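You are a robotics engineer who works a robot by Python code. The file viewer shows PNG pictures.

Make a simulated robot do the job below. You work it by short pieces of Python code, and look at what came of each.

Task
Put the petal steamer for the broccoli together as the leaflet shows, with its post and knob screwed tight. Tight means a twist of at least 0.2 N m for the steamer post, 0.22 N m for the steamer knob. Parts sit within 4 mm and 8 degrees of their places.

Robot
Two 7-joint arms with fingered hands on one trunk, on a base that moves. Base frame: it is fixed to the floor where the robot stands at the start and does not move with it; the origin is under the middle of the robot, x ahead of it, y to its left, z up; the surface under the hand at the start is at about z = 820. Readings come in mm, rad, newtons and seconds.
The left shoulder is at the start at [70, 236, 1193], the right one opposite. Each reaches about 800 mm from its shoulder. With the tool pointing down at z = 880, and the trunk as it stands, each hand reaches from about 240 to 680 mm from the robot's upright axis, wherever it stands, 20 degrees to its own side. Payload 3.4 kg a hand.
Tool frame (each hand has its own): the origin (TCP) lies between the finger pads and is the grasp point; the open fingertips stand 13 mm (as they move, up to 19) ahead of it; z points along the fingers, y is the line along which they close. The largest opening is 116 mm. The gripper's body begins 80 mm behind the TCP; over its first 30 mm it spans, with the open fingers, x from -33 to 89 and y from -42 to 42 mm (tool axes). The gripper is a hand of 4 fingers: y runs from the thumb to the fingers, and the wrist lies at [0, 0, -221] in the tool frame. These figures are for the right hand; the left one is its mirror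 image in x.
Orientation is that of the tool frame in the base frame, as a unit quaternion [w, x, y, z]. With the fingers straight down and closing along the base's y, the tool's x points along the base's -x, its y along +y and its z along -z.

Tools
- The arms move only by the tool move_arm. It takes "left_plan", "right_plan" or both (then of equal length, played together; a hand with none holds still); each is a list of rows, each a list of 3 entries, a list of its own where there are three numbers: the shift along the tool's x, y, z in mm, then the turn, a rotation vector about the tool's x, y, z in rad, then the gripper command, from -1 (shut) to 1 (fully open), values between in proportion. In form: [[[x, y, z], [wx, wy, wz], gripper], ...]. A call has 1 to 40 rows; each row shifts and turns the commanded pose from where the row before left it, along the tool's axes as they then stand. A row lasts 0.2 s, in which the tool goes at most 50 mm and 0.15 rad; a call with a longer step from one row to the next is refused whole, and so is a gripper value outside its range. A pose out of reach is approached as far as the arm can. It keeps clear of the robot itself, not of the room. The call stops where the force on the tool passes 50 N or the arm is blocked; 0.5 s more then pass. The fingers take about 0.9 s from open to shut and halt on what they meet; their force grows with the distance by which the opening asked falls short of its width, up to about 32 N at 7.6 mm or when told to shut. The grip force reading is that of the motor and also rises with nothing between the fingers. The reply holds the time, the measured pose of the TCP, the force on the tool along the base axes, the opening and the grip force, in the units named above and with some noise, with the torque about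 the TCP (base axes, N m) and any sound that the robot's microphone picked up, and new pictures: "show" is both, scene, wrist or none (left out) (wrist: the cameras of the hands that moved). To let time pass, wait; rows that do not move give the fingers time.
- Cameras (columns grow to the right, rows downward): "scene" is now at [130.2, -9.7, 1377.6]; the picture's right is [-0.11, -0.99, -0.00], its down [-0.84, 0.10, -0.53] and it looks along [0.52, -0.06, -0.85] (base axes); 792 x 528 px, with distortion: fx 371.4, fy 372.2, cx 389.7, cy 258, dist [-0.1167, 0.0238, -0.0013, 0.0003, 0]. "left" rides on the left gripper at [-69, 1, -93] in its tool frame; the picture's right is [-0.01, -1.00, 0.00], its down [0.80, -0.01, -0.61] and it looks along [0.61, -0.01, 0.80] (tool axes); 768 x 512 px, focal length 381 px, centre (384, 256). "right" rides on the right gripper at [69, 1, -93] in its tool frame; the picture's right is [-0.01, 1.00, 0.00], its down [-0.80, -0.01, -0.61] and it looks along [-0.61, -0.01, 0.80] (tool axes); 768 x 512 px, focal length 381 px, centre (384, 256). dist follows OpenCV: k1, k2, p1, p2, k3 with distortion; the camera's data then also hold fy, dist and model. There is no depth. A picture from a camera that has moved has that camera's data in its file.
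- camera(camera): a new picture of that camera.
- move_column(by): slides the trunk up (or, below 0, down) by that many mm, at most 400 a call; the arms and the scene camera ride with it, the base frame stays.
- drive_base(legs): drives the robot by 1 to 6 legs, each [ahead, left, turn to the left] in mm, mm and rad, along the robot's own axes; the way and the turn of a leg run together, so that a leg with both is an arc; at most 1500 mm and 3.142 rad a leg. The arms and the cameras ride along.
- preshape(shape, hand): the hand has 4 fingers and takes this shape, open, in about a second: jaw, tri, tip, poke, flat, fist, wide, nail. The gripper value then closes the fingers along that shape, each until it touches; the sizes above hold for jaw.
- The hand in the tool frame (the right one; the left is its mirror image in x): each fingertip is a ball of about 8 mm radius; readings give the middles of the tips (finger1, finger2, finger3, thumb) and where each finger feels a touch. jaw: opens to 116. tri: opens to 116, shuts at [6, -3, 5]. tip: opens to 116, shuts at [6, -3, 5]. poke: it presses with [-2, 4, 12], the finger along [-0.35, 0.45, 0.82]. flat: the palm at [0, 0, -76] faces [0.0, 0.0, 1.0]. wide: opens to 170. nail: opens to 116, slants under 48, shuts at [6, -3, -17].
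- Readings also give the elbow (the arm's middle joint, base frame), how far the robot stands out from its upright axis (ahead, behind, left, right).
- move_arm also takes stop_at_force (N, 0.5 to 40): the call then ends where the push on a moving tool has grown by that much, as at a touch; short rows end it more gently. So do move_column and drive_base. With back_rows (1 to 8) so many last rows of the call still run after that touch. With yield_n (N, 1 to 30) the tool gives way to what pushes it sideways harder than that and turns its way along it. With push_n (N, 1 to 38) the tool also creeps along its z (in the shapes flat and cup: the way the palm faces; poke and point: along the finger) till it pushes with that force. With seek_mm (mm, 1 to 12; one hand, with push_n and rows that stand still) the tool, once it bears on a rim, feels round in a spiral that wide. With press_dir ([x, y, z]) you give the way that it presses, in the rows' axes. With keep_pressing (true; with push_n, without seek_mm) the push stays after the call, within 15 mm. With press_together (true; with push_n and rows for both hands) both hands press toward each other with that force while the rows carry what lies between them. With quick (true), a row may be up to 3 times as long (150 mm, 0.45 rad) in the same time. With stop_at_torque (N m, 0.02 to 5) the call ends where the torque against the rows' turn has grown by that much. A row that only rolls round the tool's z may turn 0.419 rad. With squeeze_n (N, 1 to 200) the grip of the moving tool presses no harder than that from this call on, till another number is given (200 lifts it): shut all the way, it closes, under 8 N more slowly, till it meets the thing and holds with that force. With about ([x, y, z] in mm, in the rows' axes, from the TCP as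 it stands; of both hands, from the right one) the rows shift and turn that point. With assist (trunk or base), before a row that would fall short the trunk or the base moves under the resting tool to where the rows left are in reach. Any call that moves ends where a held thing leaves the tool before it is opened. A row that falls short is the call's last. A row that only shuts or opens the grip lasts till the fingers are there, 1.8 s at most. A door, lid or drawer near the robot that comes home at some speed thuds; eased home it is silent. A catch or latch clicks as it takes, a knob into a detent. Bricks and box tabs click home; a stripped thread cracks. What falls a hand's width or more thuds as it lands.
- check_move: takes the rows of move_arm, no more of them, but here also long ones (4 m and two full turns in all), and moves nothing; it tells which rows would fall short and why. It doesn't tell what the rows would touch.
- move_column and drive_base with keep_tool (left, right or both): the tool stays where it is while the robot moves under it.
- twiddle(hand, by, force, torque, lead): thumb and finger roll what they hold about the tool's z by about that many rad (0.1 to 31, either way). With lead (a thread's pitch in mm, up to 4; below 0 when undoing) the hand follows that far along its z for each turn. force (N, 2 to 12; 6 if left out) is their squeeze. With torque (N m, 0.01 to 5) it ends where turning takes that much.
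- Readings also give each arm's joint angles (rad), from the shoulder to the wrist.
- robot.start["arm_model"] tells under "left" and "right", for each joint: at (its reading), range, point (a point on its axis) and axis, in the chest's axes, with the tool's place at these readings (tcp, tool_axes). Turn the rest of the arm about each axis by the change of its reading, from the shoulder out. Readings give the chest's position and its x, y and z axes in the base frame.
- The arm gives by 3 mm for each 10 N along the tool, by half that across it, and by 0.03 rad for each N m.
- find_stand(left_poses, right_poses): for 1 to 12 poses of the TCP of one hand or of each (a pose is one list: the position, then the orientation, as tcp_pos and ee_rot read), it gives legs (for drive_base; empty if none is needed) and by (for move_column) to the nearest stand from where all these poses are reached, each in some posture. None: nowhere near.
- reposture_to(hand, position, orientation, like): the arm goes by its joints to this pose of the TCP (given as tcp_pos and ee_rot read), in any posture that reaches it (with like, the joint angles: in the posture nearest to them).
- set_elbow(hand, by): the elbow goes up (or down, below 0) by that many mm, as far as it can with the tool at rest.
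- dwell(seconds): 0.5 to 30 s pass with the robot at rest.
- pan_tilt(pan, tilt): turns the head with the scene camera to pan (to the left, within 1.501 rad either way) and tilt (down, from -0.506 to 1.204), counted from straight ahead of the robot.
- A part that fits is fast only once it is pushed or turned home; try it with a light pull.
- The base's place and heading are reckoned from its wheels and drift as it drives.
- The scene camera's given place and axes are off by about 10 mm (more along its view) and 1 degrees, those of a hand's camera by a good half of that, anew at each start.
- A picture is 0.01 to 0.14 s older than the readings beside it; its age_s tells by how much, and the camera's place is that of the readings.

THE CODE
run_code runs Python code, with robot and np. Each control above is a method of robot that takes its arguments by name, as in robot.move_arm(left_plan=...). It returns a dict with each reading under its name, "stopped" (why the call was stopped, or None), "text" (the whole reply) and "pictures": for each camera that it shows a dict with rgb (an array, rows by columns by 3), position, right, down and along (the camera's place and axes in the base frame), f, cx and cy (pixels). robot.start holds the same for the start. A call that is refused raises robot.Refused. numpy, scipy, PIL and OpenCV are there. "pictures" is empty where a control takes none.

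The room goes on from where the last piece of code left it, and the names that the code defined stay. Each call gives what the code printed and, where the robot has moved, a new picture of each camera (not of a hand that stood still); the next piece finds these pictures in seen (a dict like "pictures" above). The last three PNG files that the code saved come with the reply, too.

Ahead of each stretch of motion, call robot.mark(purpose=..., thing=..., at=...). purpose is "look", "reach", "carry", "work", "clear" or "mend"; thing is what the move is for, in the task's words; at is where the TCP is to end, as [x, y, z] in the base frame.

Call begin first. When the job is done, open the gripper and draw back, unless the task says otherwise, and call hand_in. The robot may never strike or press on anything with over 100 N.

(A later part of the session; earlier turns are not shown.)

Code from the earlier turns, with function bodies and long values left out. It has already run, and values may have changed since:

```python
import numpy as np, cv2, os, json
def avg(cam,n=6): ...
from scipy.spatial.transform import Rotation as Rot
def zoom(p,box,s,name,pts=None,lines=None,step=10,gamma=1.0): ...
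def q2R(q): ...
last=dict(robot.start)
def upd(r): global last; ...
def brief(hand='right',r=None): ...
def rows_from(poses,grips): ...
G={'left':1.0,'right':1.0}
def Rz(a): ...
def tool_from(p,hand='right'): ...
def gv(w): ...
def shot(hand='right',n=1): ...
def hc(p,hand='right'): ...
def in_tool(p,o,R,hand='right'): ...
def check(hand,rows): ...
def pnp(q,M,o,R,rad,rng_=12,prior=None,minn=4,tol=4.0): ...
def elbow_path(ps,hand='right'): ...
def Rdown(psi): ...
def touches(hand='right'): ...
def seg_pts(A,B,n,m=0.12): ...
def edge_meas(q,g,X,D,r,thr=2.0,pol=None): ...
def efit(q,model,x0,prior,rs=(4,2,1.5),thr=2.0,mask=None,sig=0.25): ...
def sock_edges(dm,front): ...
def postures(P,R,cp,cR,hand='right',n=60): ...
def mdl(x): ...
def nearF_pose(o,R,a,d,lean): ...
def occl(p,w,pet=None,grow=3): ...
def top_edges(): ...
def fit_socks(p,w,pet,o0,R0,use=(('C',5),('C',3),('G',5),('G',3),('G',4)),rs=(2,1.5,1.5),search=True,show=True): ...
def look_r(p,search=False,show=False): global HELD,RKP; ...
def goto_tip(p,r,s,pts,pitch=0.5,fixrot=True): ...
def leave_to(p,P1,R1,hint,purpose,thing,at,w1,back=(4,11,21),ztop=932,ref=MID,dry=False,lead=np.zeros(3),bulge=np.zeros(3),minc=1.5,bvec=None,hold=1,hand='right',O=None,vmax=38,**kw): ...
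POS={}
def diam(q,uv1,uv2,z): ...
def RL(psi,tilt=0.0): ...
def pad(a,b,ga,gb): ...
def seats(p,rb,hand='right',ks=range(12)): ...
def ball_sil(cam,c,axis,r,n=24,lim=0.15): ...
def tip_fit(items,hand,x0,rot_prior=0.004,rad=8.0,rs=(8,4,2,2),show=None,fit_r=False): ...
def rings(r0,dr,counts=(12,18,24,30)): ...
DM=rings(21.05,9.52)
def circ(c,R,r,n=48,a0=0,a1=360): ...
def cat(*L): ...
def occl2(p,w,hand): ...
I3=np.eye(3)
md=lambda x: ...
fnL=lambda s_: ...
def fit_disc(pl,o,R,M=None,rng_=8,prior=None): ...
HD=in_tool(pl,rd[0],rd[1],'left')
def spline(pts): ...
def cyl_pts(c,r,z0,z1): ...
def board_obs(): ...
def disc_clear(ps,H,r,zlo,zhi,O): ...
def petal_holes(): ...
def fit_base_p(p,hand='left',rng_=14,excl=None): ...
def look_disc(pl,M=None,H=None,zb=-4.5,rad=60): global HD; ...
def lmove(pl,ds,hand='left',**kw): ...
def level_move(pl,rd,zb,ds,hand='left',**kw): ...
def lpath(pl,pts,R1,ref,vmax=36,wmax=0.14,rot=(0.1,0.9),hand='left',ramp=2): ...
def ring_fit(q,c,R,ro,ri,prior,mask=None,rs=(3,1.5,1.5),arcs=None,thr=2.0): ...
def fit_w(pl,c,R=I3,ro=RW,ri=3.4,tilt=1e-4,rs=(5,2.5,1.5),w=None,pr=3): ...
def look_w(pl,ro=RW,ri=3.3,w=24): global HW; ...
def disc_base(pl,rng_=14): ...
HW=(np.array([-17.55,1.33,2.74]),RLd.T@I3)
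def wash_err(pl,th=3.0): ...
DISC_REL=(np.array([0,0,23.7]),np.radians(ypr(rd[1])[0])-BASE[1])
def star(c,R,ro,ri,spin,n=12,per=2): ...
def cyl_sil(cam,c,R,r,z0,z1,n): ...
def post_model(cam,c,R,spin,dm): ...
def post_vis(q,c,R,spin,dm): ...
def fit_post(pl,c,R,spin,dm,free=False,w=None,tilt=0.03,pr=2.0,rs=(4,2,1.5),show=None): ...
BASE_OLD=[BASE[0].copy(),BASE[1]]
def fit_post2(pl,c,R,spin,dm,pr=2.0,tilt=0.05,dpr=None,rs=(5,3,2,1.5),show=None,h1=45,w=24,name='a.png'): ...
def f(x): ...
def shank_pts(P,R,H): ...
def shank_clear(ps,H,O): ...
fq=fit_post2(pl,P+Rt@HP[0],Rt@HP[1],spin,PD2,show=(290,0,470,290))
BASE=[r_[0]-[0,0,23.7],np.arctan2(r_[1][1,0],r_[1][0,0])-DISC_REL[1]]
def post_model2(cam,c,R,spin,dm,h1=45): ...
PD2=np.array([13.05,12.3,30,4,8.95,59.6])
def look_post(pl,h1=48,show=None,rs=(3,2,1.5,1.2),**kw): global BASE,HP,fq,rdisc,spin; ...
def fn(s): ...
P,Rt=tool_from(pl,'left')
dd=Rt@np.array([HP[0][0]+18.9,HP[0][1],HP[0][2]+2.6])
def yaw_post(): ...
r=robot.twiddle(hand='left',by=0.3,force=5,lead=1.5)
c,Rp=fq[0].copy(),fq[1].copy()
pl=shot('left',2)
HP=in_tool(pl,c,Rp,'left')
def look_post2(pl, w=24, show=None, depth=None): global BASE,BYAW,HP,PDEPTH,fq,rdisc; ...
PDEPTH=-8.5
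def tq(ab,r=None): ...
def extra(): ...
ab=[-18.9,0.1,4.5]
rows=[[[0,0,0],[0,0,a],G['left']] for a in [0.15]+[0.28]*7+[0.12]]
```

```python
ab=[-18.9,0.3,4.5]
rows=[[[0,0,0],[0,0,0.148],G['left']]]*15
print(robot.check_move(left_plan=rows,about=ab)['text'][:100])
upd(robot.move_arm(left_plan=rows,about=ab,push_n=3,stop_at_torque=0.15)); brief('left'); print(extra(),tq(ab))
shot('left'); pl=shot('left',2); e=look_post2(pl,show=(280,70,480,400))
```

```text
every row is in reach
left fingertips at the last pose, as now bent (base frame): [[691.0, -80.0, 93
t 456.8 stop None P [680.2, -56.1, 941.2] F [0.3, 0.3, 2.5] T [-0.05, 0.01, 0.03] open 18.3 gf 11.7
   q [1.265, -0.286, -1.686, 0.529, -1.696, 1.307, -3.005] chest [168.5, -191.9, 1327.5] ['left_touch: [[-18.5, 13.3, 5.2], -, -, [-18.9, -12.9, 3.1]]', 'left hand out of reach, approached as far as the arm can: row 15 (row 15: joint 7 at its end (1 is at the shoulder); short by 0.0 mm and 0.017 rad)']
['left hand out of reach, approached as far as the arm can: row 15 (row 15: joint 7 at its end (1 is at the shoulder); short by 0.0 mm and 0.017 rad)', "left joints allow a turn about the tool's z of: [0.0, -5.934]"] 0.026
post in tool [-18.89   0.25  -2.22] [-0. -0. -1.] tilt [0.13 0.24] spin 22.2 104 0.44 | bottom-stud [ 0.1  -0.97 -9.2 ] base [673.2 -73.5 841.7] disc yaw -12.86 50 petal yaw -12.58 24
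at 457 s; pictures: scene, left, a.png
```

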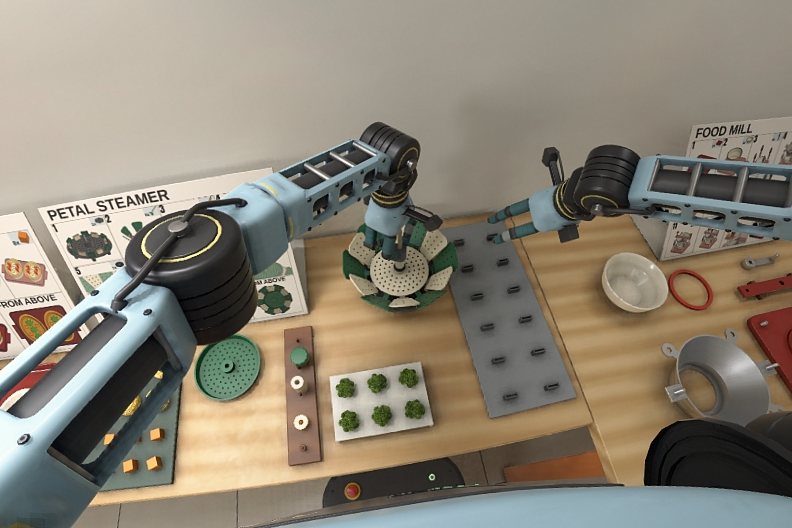

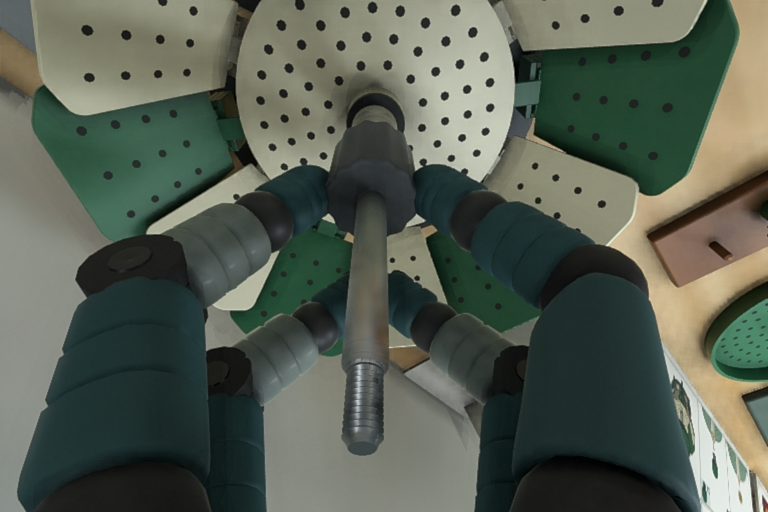

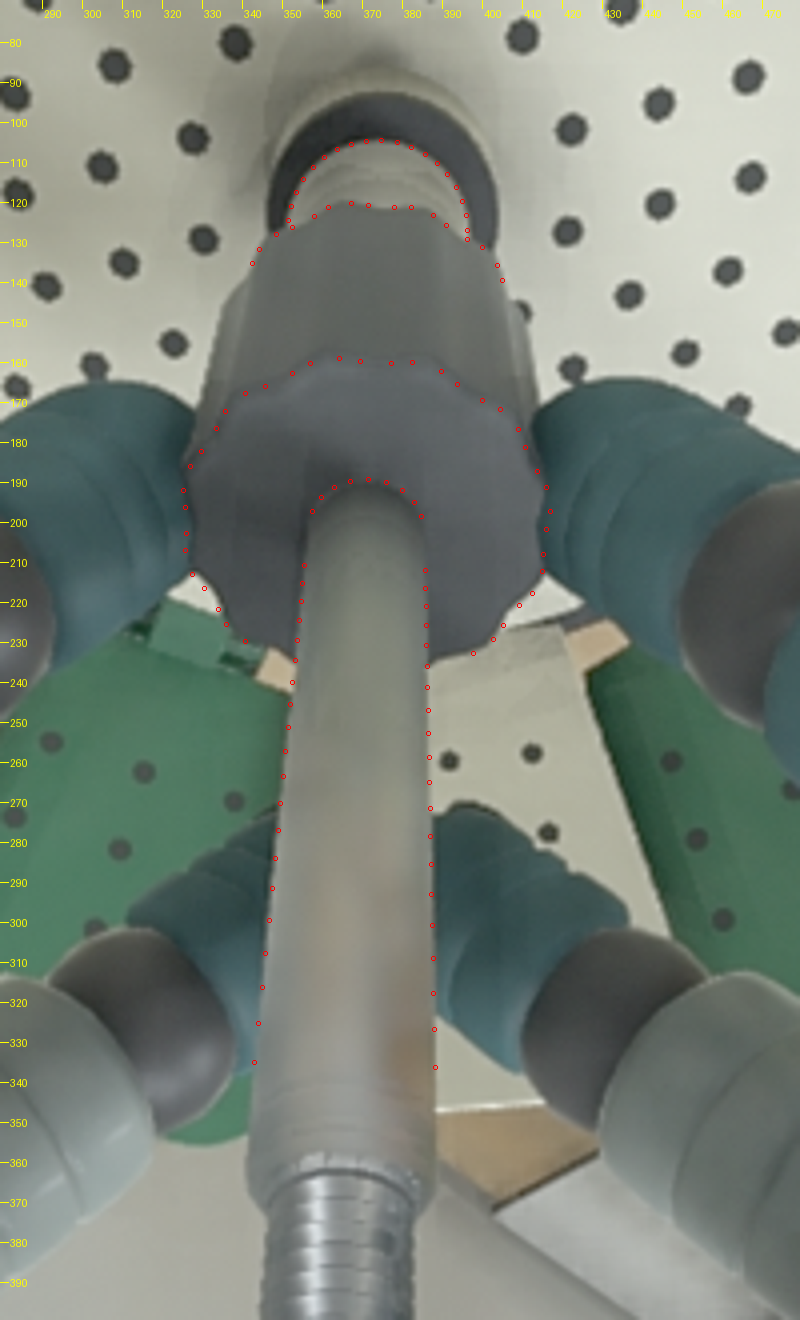

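```python
P,Rt=tool_from(pl,'left'); d=np.r_[BASE_OLD[0][:2]-BASE[0][:2],0]; print(d)
w=np.array([1,2,3]+[4]*9+[3,2,1.]); w/=w.sum()
ds=[d*a+[0,0,0.6*(i==0)] for i,a in enumerate(w)]
rows=[[(Rt.T@x).tolist(),[0,0,(-0.02 if i<8 else 0)],G['left']] for i,x in enumerate(ds)]
# keep clear of joint 7's end: the arm's own swing changes its reading
ps=[(P,Rt)]; acc=np.zeros(3)
for x in ds: acc=acc+x; ps.append((P+acc,Rt))
print(elbow_path(ps,'left')[0]); rows=rows_from(ps,[G['left']]*len(ds)); t=check('left',rows); print(t[:200])
```

```text
[-41.45  40.6    0.  ]
[ 1.36  0.03 -1.84  1.03 -1.61  1.24 -2.82]
every row is in reach
left fingertips at the last pose, as now bent (base frame): [[649.0, -40.0, 937.0], [650.0, 0.0, 940.0], [638.0, 4.0, 941.0], [616.0, -29.0, 938.0]]
at 457 s; pictures: scene
```

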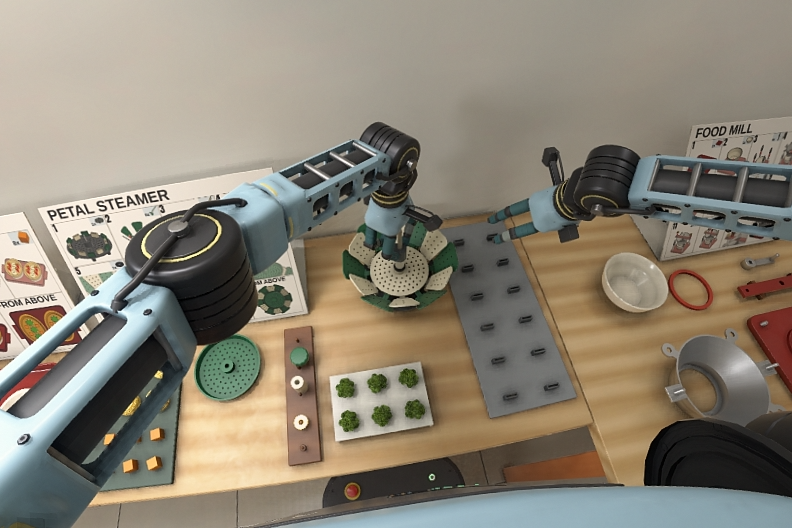

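```python
robot.mark(purpose='mend',thing='steamer base',at=ps[-1][0].tolist())
upd(robot.move_arm(left_plan=rows,stop_at_force=8)); brief('left'); print(extra())
BASE[0]=BASE[0]+(np.array(last['left_tcp_pos'])-P)*[1,1,0]
shot('left'); pl=shot('left',2); e=look_post2(pl,show=(280,70,480,400))
```

```text
t 460.1 stop None P [639.9, -16.6, 941.7] F [1.2, -0.6, 1.5] T [-0.05, 0.0, 0.01] open 18.3 gf 12.3
   q [1.299, 0.054, -1.717, 1.066, -1.733, 1.3, -2.798] chest [169.2, -191.8, 1327.5] ['left_touch: [[-19.0, 13.2, 4.9], -, -, [-19.0, -12.5, 4.6]]']
["left joints allow a turn about the tool's z of: [0.175, -5.934]"]
post in tool [-19.37   0.39  -2.46] [-0.01 -0.   -1.  ] tilt [ 0.08 -0.08] spin 21.7 104 0.49 | bottom-stud [-0.1  -0.75 -9.17] base [634.5 -33.1 843. ] disc yaw -12.76 51 petal yaw -12.28 32
at 460 s; pictures: scene, left, a.png
```

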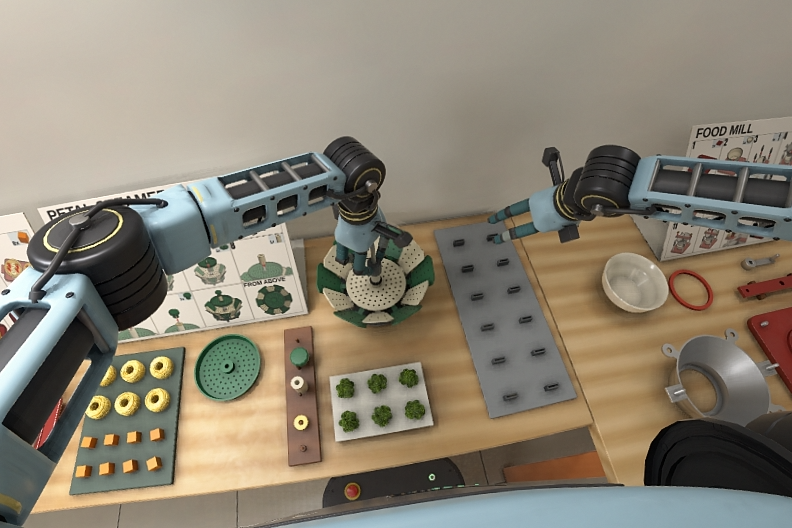

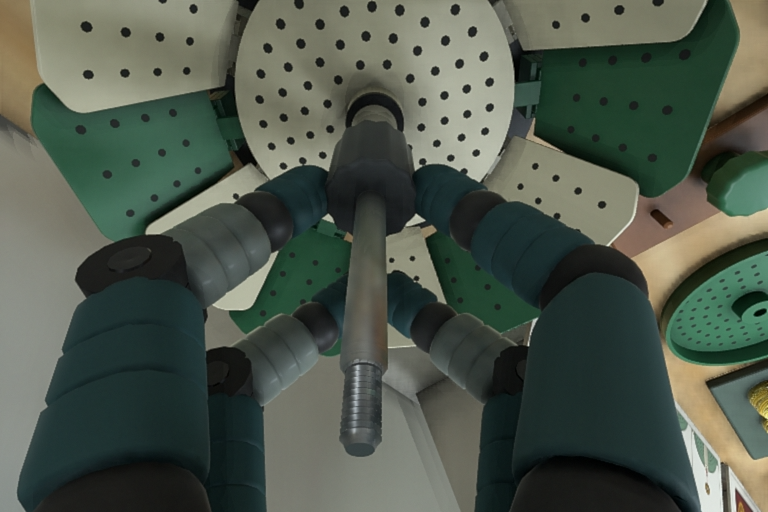

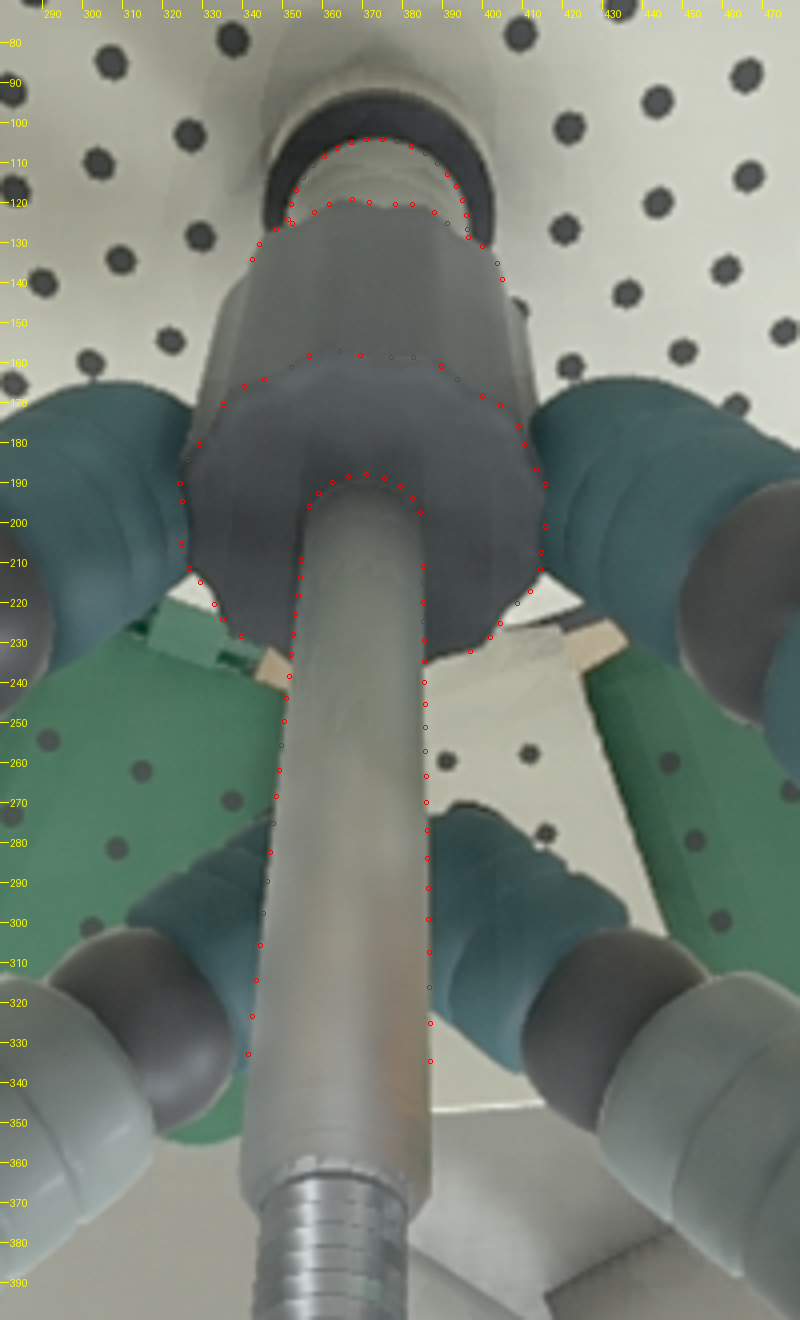

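```python
def wind_back(ang,ab,w,shift=None,step=0.3):
    n=int(np.ceil(ang/step))+1; wt=np.ones(n); wt[0]=wt[-1]=0.5; wt*=ang/wt.sum(); G['left']=gv(w)
    rows=[[[0,0,0],[0,0,0],G['left']]]*2+[[[0,0,0 if shift is None else shift/n],[0,0,-a],G['left']] for a in wt]
    t=robot.check_move(left_plan=rows,about=ab)['text']
    if 'short' in t: print(t); return False
    upd(robot.move_arm(left_plan=rows,about=ab,quick=True)); brief('left'); return True
ab=[-19.2,0.3,4.5]
robot.mark(purpose='work',thing='steamer post',at=last['left_tcp_pos'])
ok=wind_back(5.55,ab,40)
shot('left'); pl=shot('left',2); e=look_post2(pl,w=40)
```

```text
t 465.9 stop None P [649.7, -24.3, 941.5] F [0.5, -0.3, 0.2] T [-0.01, -0.04, 0.02] open 40.8 gf 0.0
   q [1.108, -0.014, -1.381, 0.97, -2.056, 1.464, 2.672] chest [169.1, -191.5, 1327.5] []
post in tool [-18.58   0.34  -1.89] [-0.  0. -1.] tilt [0.27 0.09] spin 21.2 112 0.55 | bottom-stud [-0.25 -0.59 -9.36] base [633.5 -35.1 842.4] disc yaw -12.56 56 petal yaw -12.58 49
at 466 s; pictures: scene, left
```

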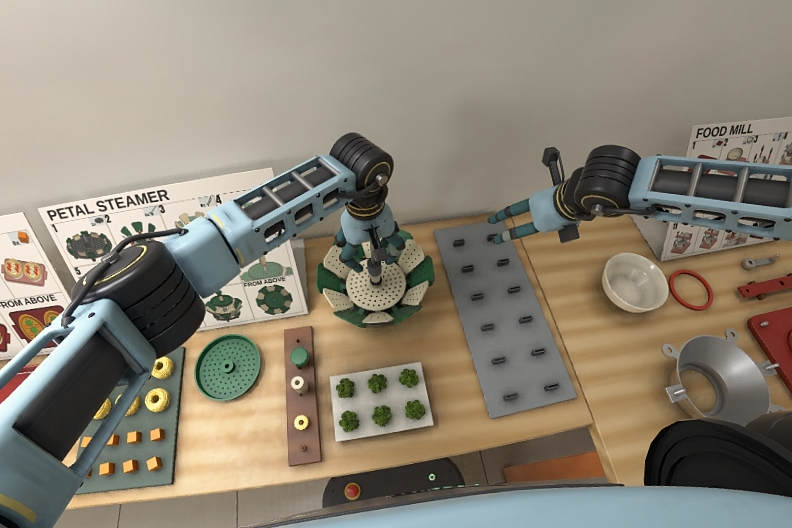

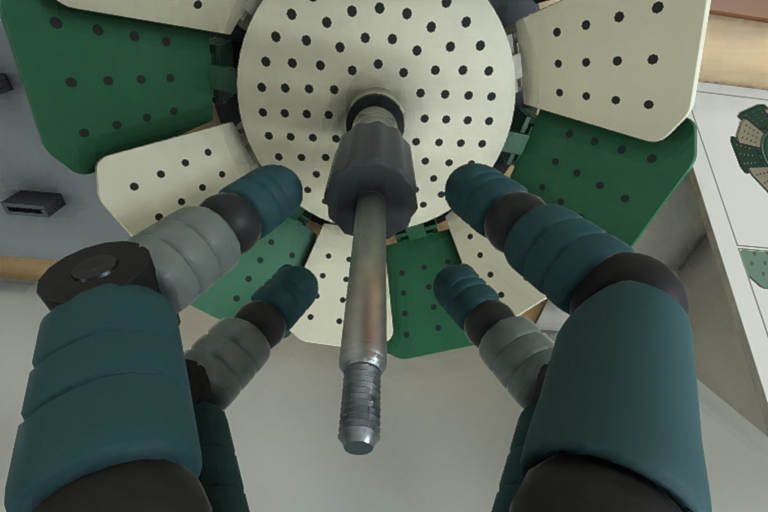

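```python
def stroke(ang,ab,sq=16,push=5,tqs=0.14,step=0.148,wclose=14):
    G['left']=gv(wclose)
    upd(robot.move_arm(left_plan=[[[0,0,0],[0,0,0],G['left']]],squeeze_n=sq)); print('grip',last['left_opening'],last['left_grasp_force'],touches('left'))
    n=int(np.ceil(ang/step)); rows=[[[0,0,0],[0,0,ang/n],G['left']]]*n; j0=last['left_joint angles'][6]
    upd(robot.move_arm(left_plan=rows,about=ab,push_n=push,stop_at_torque=tqs)); brief('left'); print(extra(),'torque',tq(ab),'j7 turned',round(j0-last['left_joint angles'][6],2))
ab=[-18.9,0.3,4.5]
stroke(5.65,ab)
shot('left'); pl=shot('left',2); e=look_post2(pl,show=(280,70,480,400))
```

```text
grip 20.2 16.4 [[-19.0, 13.3, 3.7], None, None, [-18.0, -12.8, 3.8]]
t 475.4 stop None P [640.8, -19.0, 938.9] F [-0.5, -2.0, 5.0] T [-0.09, 0.04, 0.02] open 20.2 gf 16.3
   q [1.314, 0.044, -1.752, 1.051, -1.698, 1.271, -2.901] chest [169.7, -192.9, 1326.8] ['left_touch: [[-19.6, 13.2, 3.8], -, -, [-17.9, -12.7, 4.9]]']
["left joints allow a turn about the tool's z of: [0.0, -5.934]"] torque 0.014 j7 turned 5.57
post in tool [-18.5    0.04  -3.57] [-0.  0. -1.] tilt [0.18 0.4 ] spin 26.5 108 0.48 | bottom-stud [ -0.08  -0.7  -10.42] base [632.7 -34.4 843. ] disc yaw -13.95 51 petal yaw -13.22 34
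at 475 s; pictures: scene, left, a.png
```

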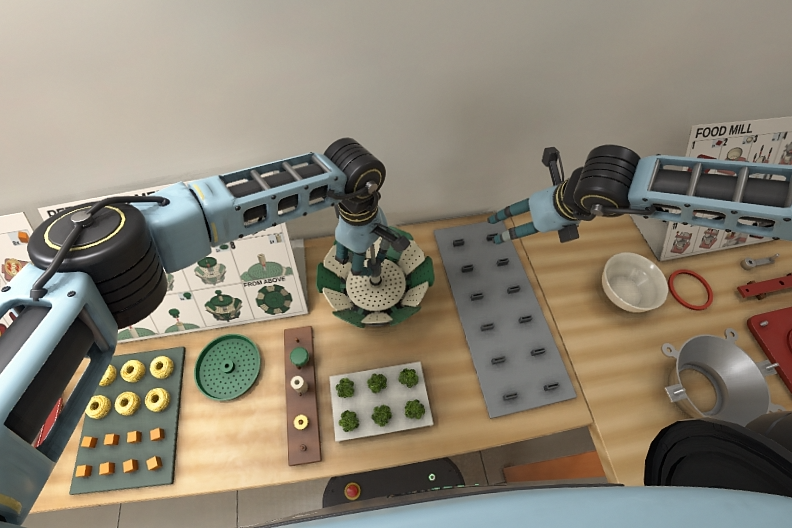

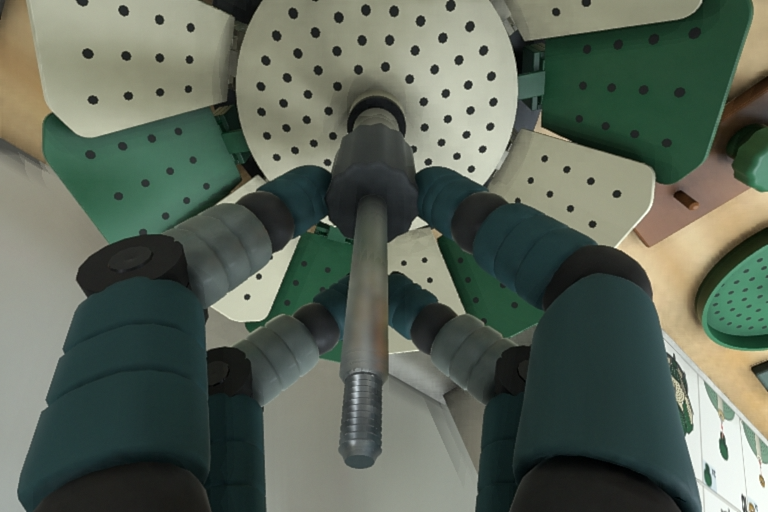

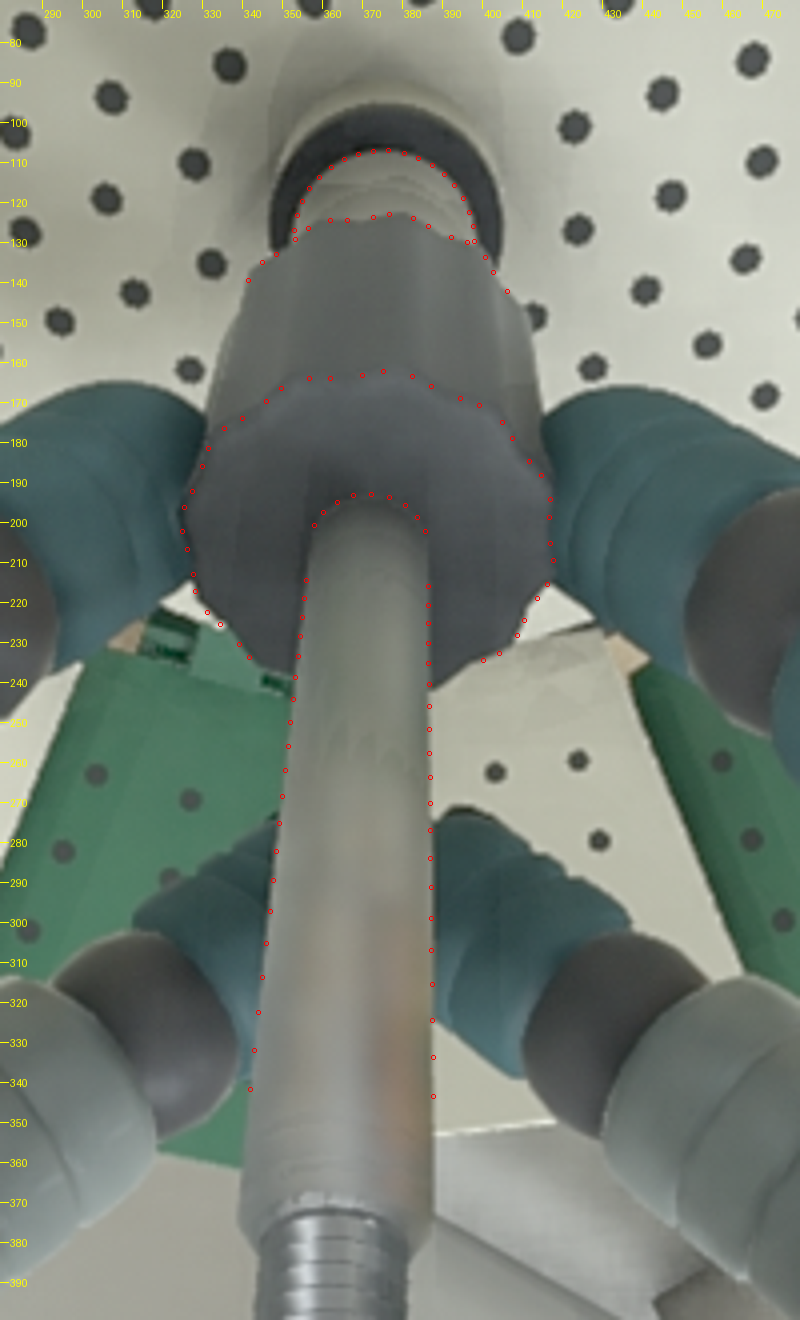

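```python
def cycle(back=5.65,fw=5.65,ztop=-1.8,**kw):
    global pl,ab
    ab=[float(HP[0][0]),float(HP[0][1]),4.5]; ab[0]=0.5*(ab[0]-18.9); ab[1]=0.5*(ab[1]+0.3)
    if not wind_back(back,ab,40,shift=float(HP[0][2]-ztop)): return
    shot('left'); pl=shot('left',2); look_post2(pl,w=40)
    if np.hypot(HP[0][0]+18.9,HP[0][1]-0.3)>2.0 or not -4.5<HP[0][2]<0.5: print('off centre'); return
    ab=[0.5*(float(HP[0][0])-18.9),0.3,4.5]
    stroke(fw,ab,**kw); shot('left'); pl=shot('left',2); look_post2(pl)
cycle()
```

```text
t 482.1 stop None P [649.2, -25.9, 938.8] F [0.3, -0.7, 0.2] T [0.02, -0.03, -0.01] open 39.6 gf 0.0
   q [1.148, -0.005, -1.461, 0.974, -1.981, 1.421, 2.686] chest [170.2, -191.4, 1326.7] []
post in tool [-18.88   0.36  -3.95] [-0.  0. -1.] tilt [0.14 0.11] spin 26.2 114 0.51 | bottom-stud [ -0.3   -0.65 -10.03] base [632.  -32.7 842.5] disc yaw -13.72 54 petal yaw -13.59 56
grip 19.1 16.4 [[-19.5, 12.5, 4.4], None, None, [-17.9, -12.2, 4.2]]
t 491.8 stop None P [639.9, -17.7, 936.7] F [0.5, -1.1, 5.4] T [-0.08, 0.07, 0.03] open 19.3 gf 15.9
   q [1.323, 0.037, -1.777, 1.042, -1.676, 1.258, -2.902] chest [170.1, -192.1, 1326.2] ['left_touch: [[-19.1, 12.9, 4.3], -, -, [-19.0, -12.2, 4.1]]']
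["left joints allow a turn about the tool's z of: [0.0, -5.934]"] torque 0.013 j7 turned 5.59
post in tool [-19.36   0.27  -5.52] [-0.01 -0.   -1.  ] tilt [0.05 0.27] spin 2.3 103 0.46 | bottom-stud [ -0.18  -0.72 -11.  ] base [633.4 -35.1 842.4] disc yaw -14.46 51 petal yaw -13.96 34
at 492 s; pictures: scene
```

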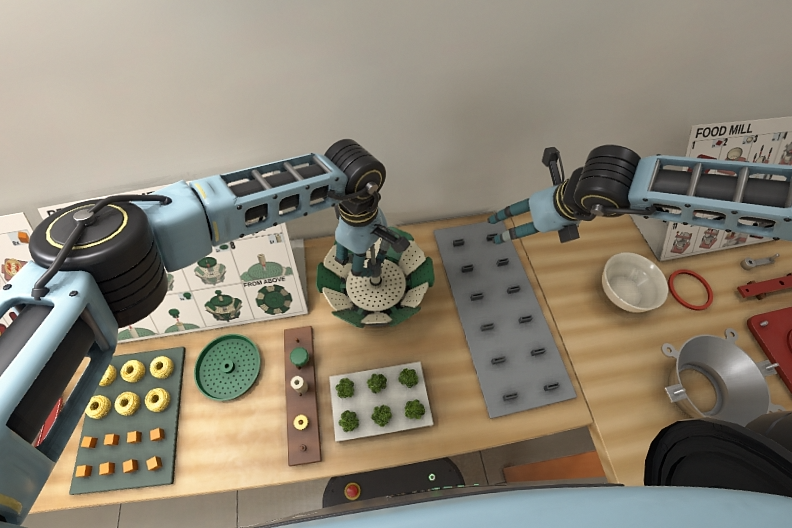

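```python
cycle(ztop=-0.3)
```

```text
t 498.0 stop None P [649.9, -25.3, 941.5] F [-0.9, 0.4, -0.1] T [0.02, -0.03, 0.01] open 40.8 gf 0.1
   q [1.176, -0.005, -1.503, 0.972, -1.934, 1.403, 2.698] chest [169.8, -191.0, 1327.1] []
post in tool [-19.98  -0.18  -0.73] [-0.01  0.   -1.  ] tilt [ 0.13 -0.01] spin 2.0 116 0.44 | bottom-stud [ -0.23  -0.65 -11.06] base [632.2 -34.5 841.9] disc yaw -13.91 54 petal yaw -13.76 58
grip 20.3 16.3 [[-19.0, 12.6, 3.8], None, None, [-17.5, -11.6, 4.5]]
t 507.9 stop None P [640.1, -17.1, 938.8] F [0.2, 1.8, 4.0] T [-0.07, 0.05, 0.02] open 20.0 gf 15.8
   q [1.333, 0.042, -1.785, 1.052, -1.667, 1.253, -2.896] chest [170.1, -191.8, 1327.4] ['left_touch: [[-19.2, 13.5, 3.8], -, -, [-18.0, -11.6, 4.2]]']
["left joints allow a turn about the tool's z of: [0.0, -5.934]"] torque 0.03 j7 turned 5.59
post in tool [-20.06   0.39  -2.37] [-0.01  0.   -1.  ] tilt [0.11 0.09] spin 7.0 104 0.51 | bottom-stud [ -0.19  -0.71 -11.94] base [632.4 -35.2 842.7] disc yaw -14.78 51 petal yaw -14.39 45
at 508 s; pictures: scene
```

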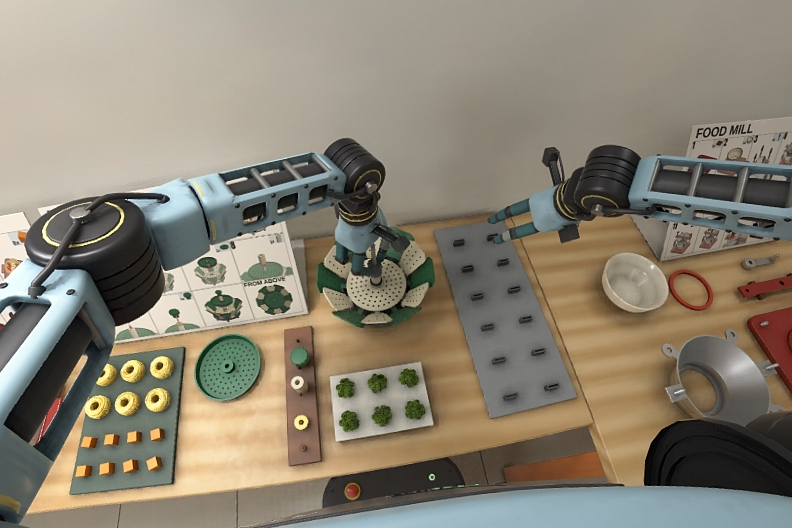

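```python
cycle(ztop=-0.3)
```

```text
t 514.2 stop None P [648.1, -25.2, 937.1] F [0.2, 0.2, 0.0] T [0.0, -0.01, 0.0] open 41.6 gf 0.0
   q [1.187, -0.005, -1.534, 0.967, -1.908, 1.382, 2.704] chest [170.1, -190.9, 1328.6] []
post in tool [-19.96  -0.22  -3.57] [-0.01  0.   -1.  ] tilt [-0.01 -0.01] spin 8.1 118 0.43 | bottom-stud [ -0.27  -0.67 -11.91] base [632.4 -34.  843. ] disc yaw -13.99 54 petal yaw -13.84 58
grip 19.7 15.7 [[-19.1, 13.1, 3.5], None, None, [-17.1, -11.9, 4.1]]
t 523.8 stop None P [640.1, -17.0, 935.3] F [-0.6, -0.1, 3.2] T [-0.07, 0.03, 0.0] open 18.8 gf 16.1
   q [1.33, 0.033, -1.796, 1.035, -1.656, 1.246, -2.902] chest [168.4, -191.7, 1326.5] ['left_touch: [[-19.1, 13.0, 3.9], -, -, [-18.4, -12.4, 3.4]]']
["left joints allow a turn about the tool's z of: [0.0, -5.934]"] torque 0.01 j7 turned 5.61
post in tool [-19.99   0.24  -4.89] [-0.01  0.   -1.  ] tilt [0.15 0.14] spin 14.8 104 0.53 | bottom-stud [ -0.19  -0.78 -12.81] base [632.7 -34.7 841.7] disc yaw -14.52 50 petal yaw -14.06 43
at 524 s; pictures: scene, left
```

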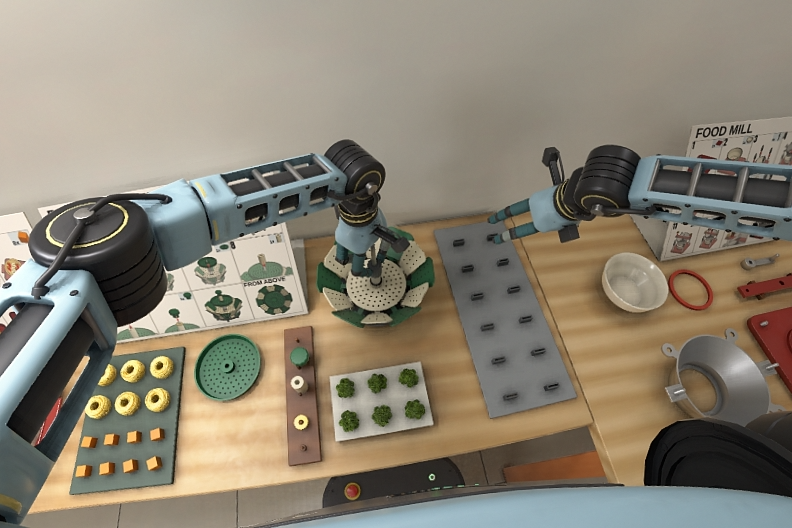

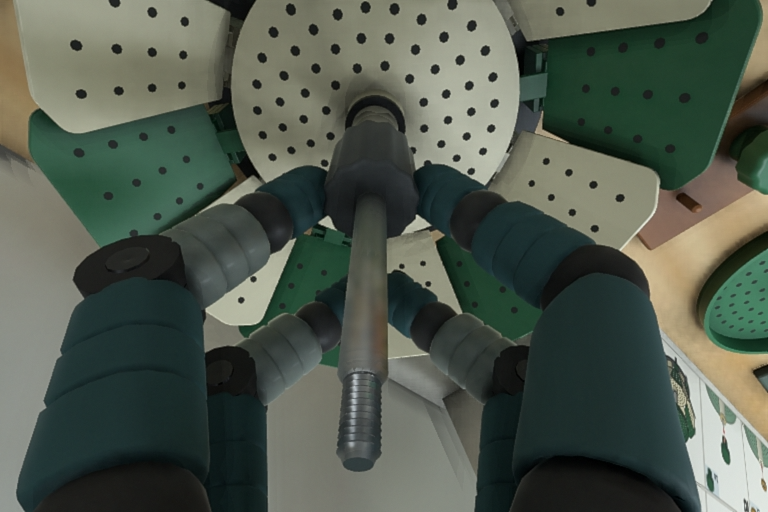

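```python
def wind_back(ang,ab,w,shift=None,step=0.3,lat=(0,0)):
    n=int(np.ceil(ang/step))+1; wt=np.ones(n); wt[0]=wt[-1]=0.5; wt*=ang/wt.sum(); G['left']=gv(w); rem=ang-np.r_[0,np.cumsum(wt)[:-1]]
    rows=[[[0,0,0],[0,0,0],G['left']]]*2
    for a,rm in zip(wt,rem):
        v=Rz(-rm)@np.array([lat[0],lat[1],shift or 0])/n; rows.append([v.tolist(),[0,0,-a],G['left']])
    t=robot.check_move(left_plan=rows,about=ab)['text']
    if 'short' in t: print(t); return False
    upd(robot.move_arm(left_plan=rows,about=ab,quick=True)); brief('left'); return True
ab=[float(HP[0][0]),0.2,4.5]
wind_back(5.65,ab,40,shift=float(HP[0][2]+0.2),lat=(-1.3,-0.3)); shot('left'); pl=shot('left',2); look_post2(pl,w=40)
if np.hypot(HP[0][0]+18.7,HP[0][1]-0.2)<1.8 and -3.5<HP[0][2]<1.0:
    ab=[0.5*(float(HP[0][0])-18.7),0.3,4.5]
    stroke(5.65,ab,sq=24,push=7,tqs=0.14); shot('left'); pl=shot('left',2); look_post2(pl)
```

```text
t 529.6 stop None P [648.0, -27.3, 936.0] F [-0.4, -0.2, -0.3] T [0.03, -0.03, -0.01] open 41.3 gf 0.1
   q [1.192, -0.007, -1.55, 0.969, -1.892, 1.375, 2.709] chest [169.9, -191.8, 1327.0] []
post in tool [-17.72  -0.42  -3.41] [-0.01  0.   -1.  ] tilt [ 0.06 -0.08] spin 13.5 116 0.39 | bottom-stud [ -0.25  -0.66 -12.93] base [633.2 -33.4 842.2] disc yaw -14.17 56 petal yaw -13.89 60
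grip 20.4 23.9 [[-18.3, 13.5, 3.6], None, None, [-18.8, -12.8, 3.3]]
t 533.5 stop stopped in row 10 (left hand): the torque grew by the amount asked; the commanded pose is now the measured one P [645.7, -47.9, 936.0] F [-1.3, 0.9, 0.5] T [-0.02, 0.0, 0.01] open 19.9 gf 24.1
   q [1.23, -0.065, -1.634, 0.941, -1.824, 1.346, 1.421] chest [169.9, -191.9, 1326.8] ['left_touch: [[-18.4, 12.7, 3.4], -, -, [-19.1, -12.1, 3.6]]']
["left joints allow a turn about the tool's z of: [4.363, -1.571]", 'stopped in row 10 (left hand): the torque grew by the amount asked; the commanded pose is now the measured one'] torque 0.005 j7 turned 1.29
post in tool [-17.9    0.07  -5.53] [-0.01  0.01 -1.  ] tilt [-0.07 -0.07] spin 2.9 109 0.48 | bottom-stud [ -0.41  -0.2  -12.  ] base [634.3 -35.4 842.3] disc yaw -20.4 50 petal yaw -19.31 44
at 534 s; pictures: scene, left
```

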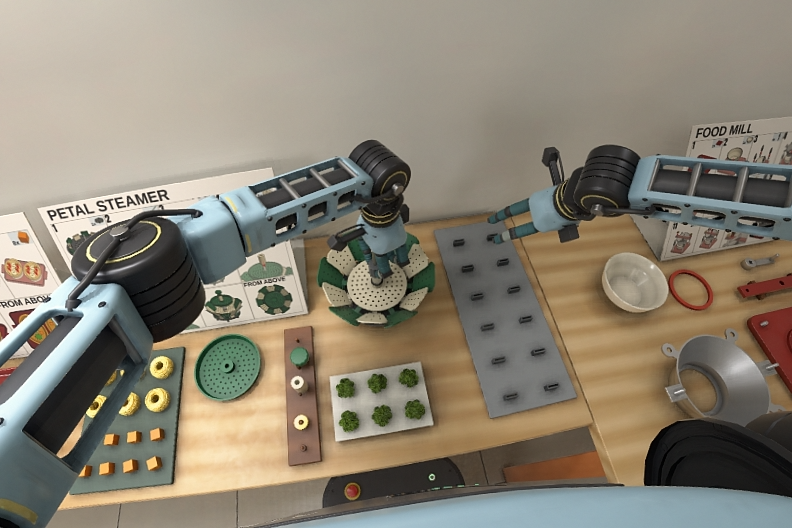

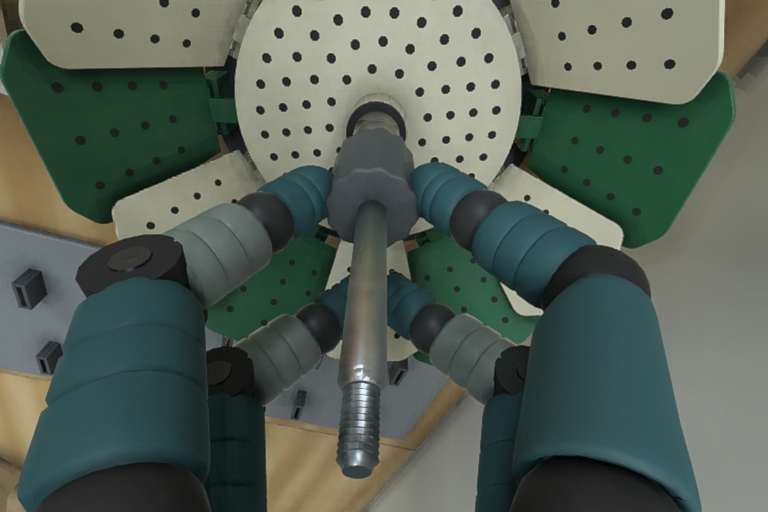

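```python
def tighten(ab,target,push=18,step=0.05,nmax=12,sq=32,first=True):
    G['left']=-1.0 if first and False else G['left']; log=[]
    if first:
        upd(robot.move_arm(left_plan=[[[0,0,0],[0,0,0],G['left']]]*4,squeeze_n=sq,push_n=push,keep_pressing=True)); brief('left'); print('zero',tq(ab))
    for i in range(nmax):
        upd(robot.move_arm(left_plan=[[[0,0,0],[0,0,step/2],G['left']]]*2,about=ab,push_n=push,keep_pressing=True))
        t=tq(ab); log.append(t); print(i,'t',last['t'],'torque',t,'Tz',last['left_ft_torque'][2],'F',last['left_contact_force'],'j7',last['left_joint angles'][6],'open',last['left_opening'],last['left_grasp_force'],touches('left'),last['stopped'],[l for l in extra() if 'allow' not in l])
        if t>=target or last['stopped']: break
        if i>=4 and np.mean(log[-2:])<np.mean(log[-4:-2])+0.005 and np.mean(log[-2:])>0.1: print('plateau'); break
    return log
ab=[-18.3,0.2,4.0]; G['left']=gv(8)
robot.mark(purpose='work',thing='steamer post',at=last['left_tcp_pos'])
log=tighten(ab,0.3,nmax=8)
shot('left'); pl=shot('left',2); look_post2(pl,show=(280,70,480,400))
```

```text
t 535.1 stop None P [645.0, -49.8, 934.8] F [-0.9, 1.1, 18.2] T [0.21, 0.26, -0.02] open 19.9 gf 31.9
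   q [1.225, -0.084, -1.635, 0.902, -1.822, 1.346, 1.405] chest [167.2, -192.2, 1326.8] ['left_touch: [[-18.0, 13.2, 3.7], -, -, [-17.8, -12.3, 3.5]]']
zero -0.017
0 t 536.0 torque 0.205 Tz 0.19 F [0.0, 1.2, 16.9] j7 1.37 open 19.9 32.1 [[-18.4, 12.5, 4.1], None, None, [-18.7, -12.0, 2.8]] None []
1 t 536.8 torque 0.167 Tz 0.16 F [-0.4, 1.1, 16.3] j7 1.319 open 19.9 32.6 [[-18.0, 12.6, 3.8], None, None, [-19.1, -12.1, 2.8]] None []
2 t 537.9 torque 0.228 Tz 0.22 F [-0.1, 0.9, 16.1] j7 1.281 open 19.9 31.6 [[-17.5, 12.5, 3.1], None, None, [-19.3, -12.3, 3.0]] None []
3 t 538.7 torque 0.204 Tz 0.2 F [-0.3, 0.8, 16.7] j7 1.234 open 19.9 32.0 [[-18.3, 13.3, 3.8], None, None, [-19.4, -12.3, 2.3]] None []
4 t 539.5 torque 0.238 Tz 0.24 F [-0.3, 0.3, 16.8] j7 1.187 open 19.9 31.5 [[-17.7, 12.5, 4.1], None, None, [-19.5, -11.7, 3.5]] None []
5 t 540.3 torque 0.262 Tz 0.25 F [0.3, 0.8, 16.8] j7 1.145 open 19.9 32.0 [[-18.0, 12.4, 3.5], None, None, [-18.8, -12.6, 3.1]] None []
6 t 541.1 torque 0.287 Tz 0.26 F [1.0, 1.3, 17.7] j7 1.101 open 19.9 31.8 [[-18.4, 12.2, 3.6], None, None, [-18.9, -11.3, 2.8]] None []
7 t 542.0 torque 0.314 Tz 0.29 F [0.6, 2.0, 18.7] j7 1.061 open 19.9 31.6 [[-18.2, 12.8, 4.4], None, None, [-19.3, -11.4, 2.4]] None []
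post in tool [-17.08   0.04  -6.82] [-0.01  0.   -1.  ] tilt [ 0.   -0.27] spin 16.2 106 0.45 | bottom-stud [ -0.25  -0.26 -12.68] base [634.7 -34.7 842.3] disc yaw -22.26 50 petal yaw -20.56 42
at 542 s; pictures: scene, left, a.png
```

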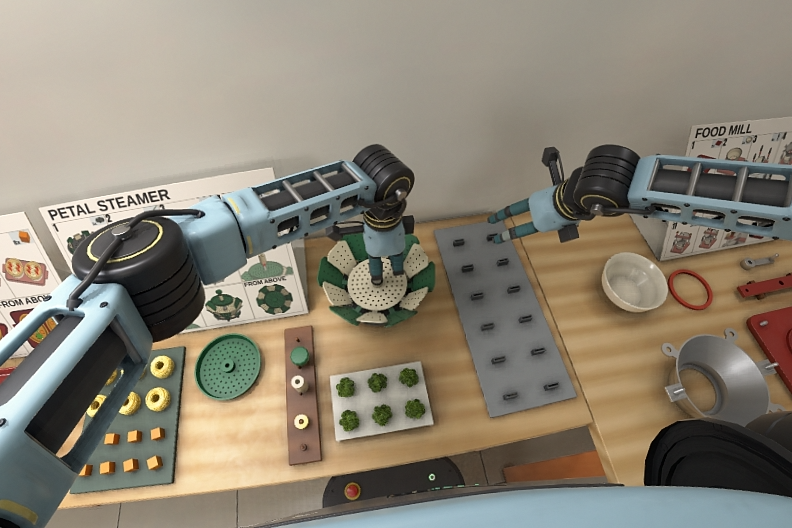

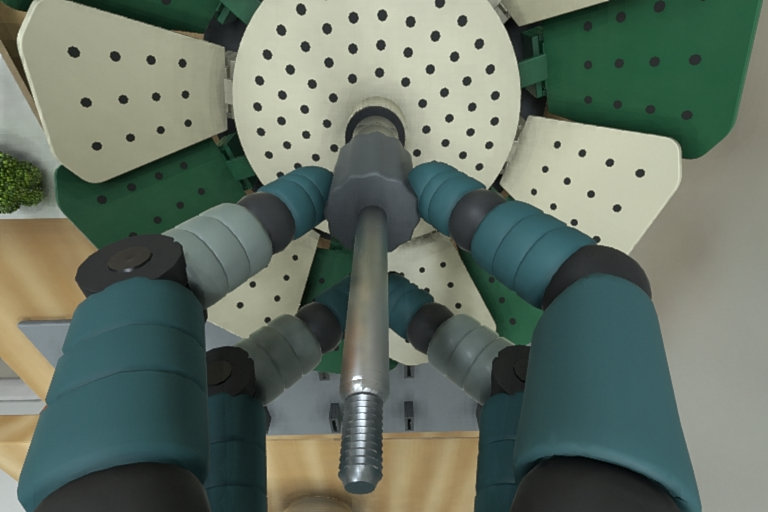

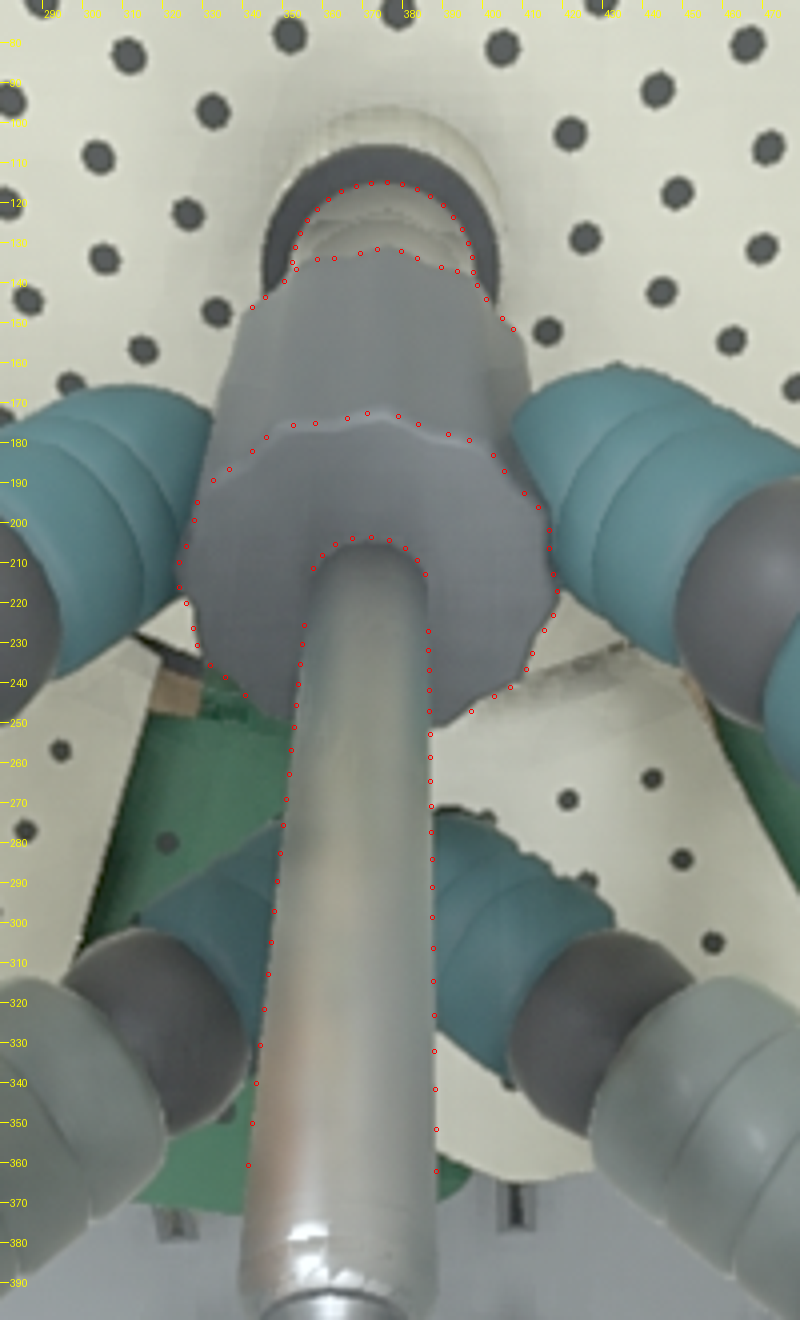

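```python
print(POS, HD, HW)
sc=avg('scene',4); zoom(sc,(185,320,335,470),6,'a.png',gamma=0.8); zoom(sc,(100,230,320,345),5,'b.png')
```

```text
{'disc': array([295.74, 129.09, 835.64]), 'tray': array([414.35, 204.63, 834.5 ]), 'spacer': array([412.9 ,  49.74, 869.96]), 'yellow': array([353.36,  28.68, 843.79]), 'dark': array([314.59,  12.68, 843.5 ]), 'knob': array([461.83,  66.44, 854.53]), 'post': array([495.13,  86.08, 956.21])} (array([-19.87,  -1.25,  11.3 ]), array([[-0.96, -0.29,  0.03],
       [-0.29,  0.96,  0.04],
       [-0.04,  0.03, -1.  ]])) (array([-17.55,   1.33,   2.74]), array([[-0.97, -0.26,  0.02],
       [-0.26,  0.97,  0.  ],
       [-0.02, -0.  , -1.  ]]))
at 542 s; pictures: a.png, b.png
```

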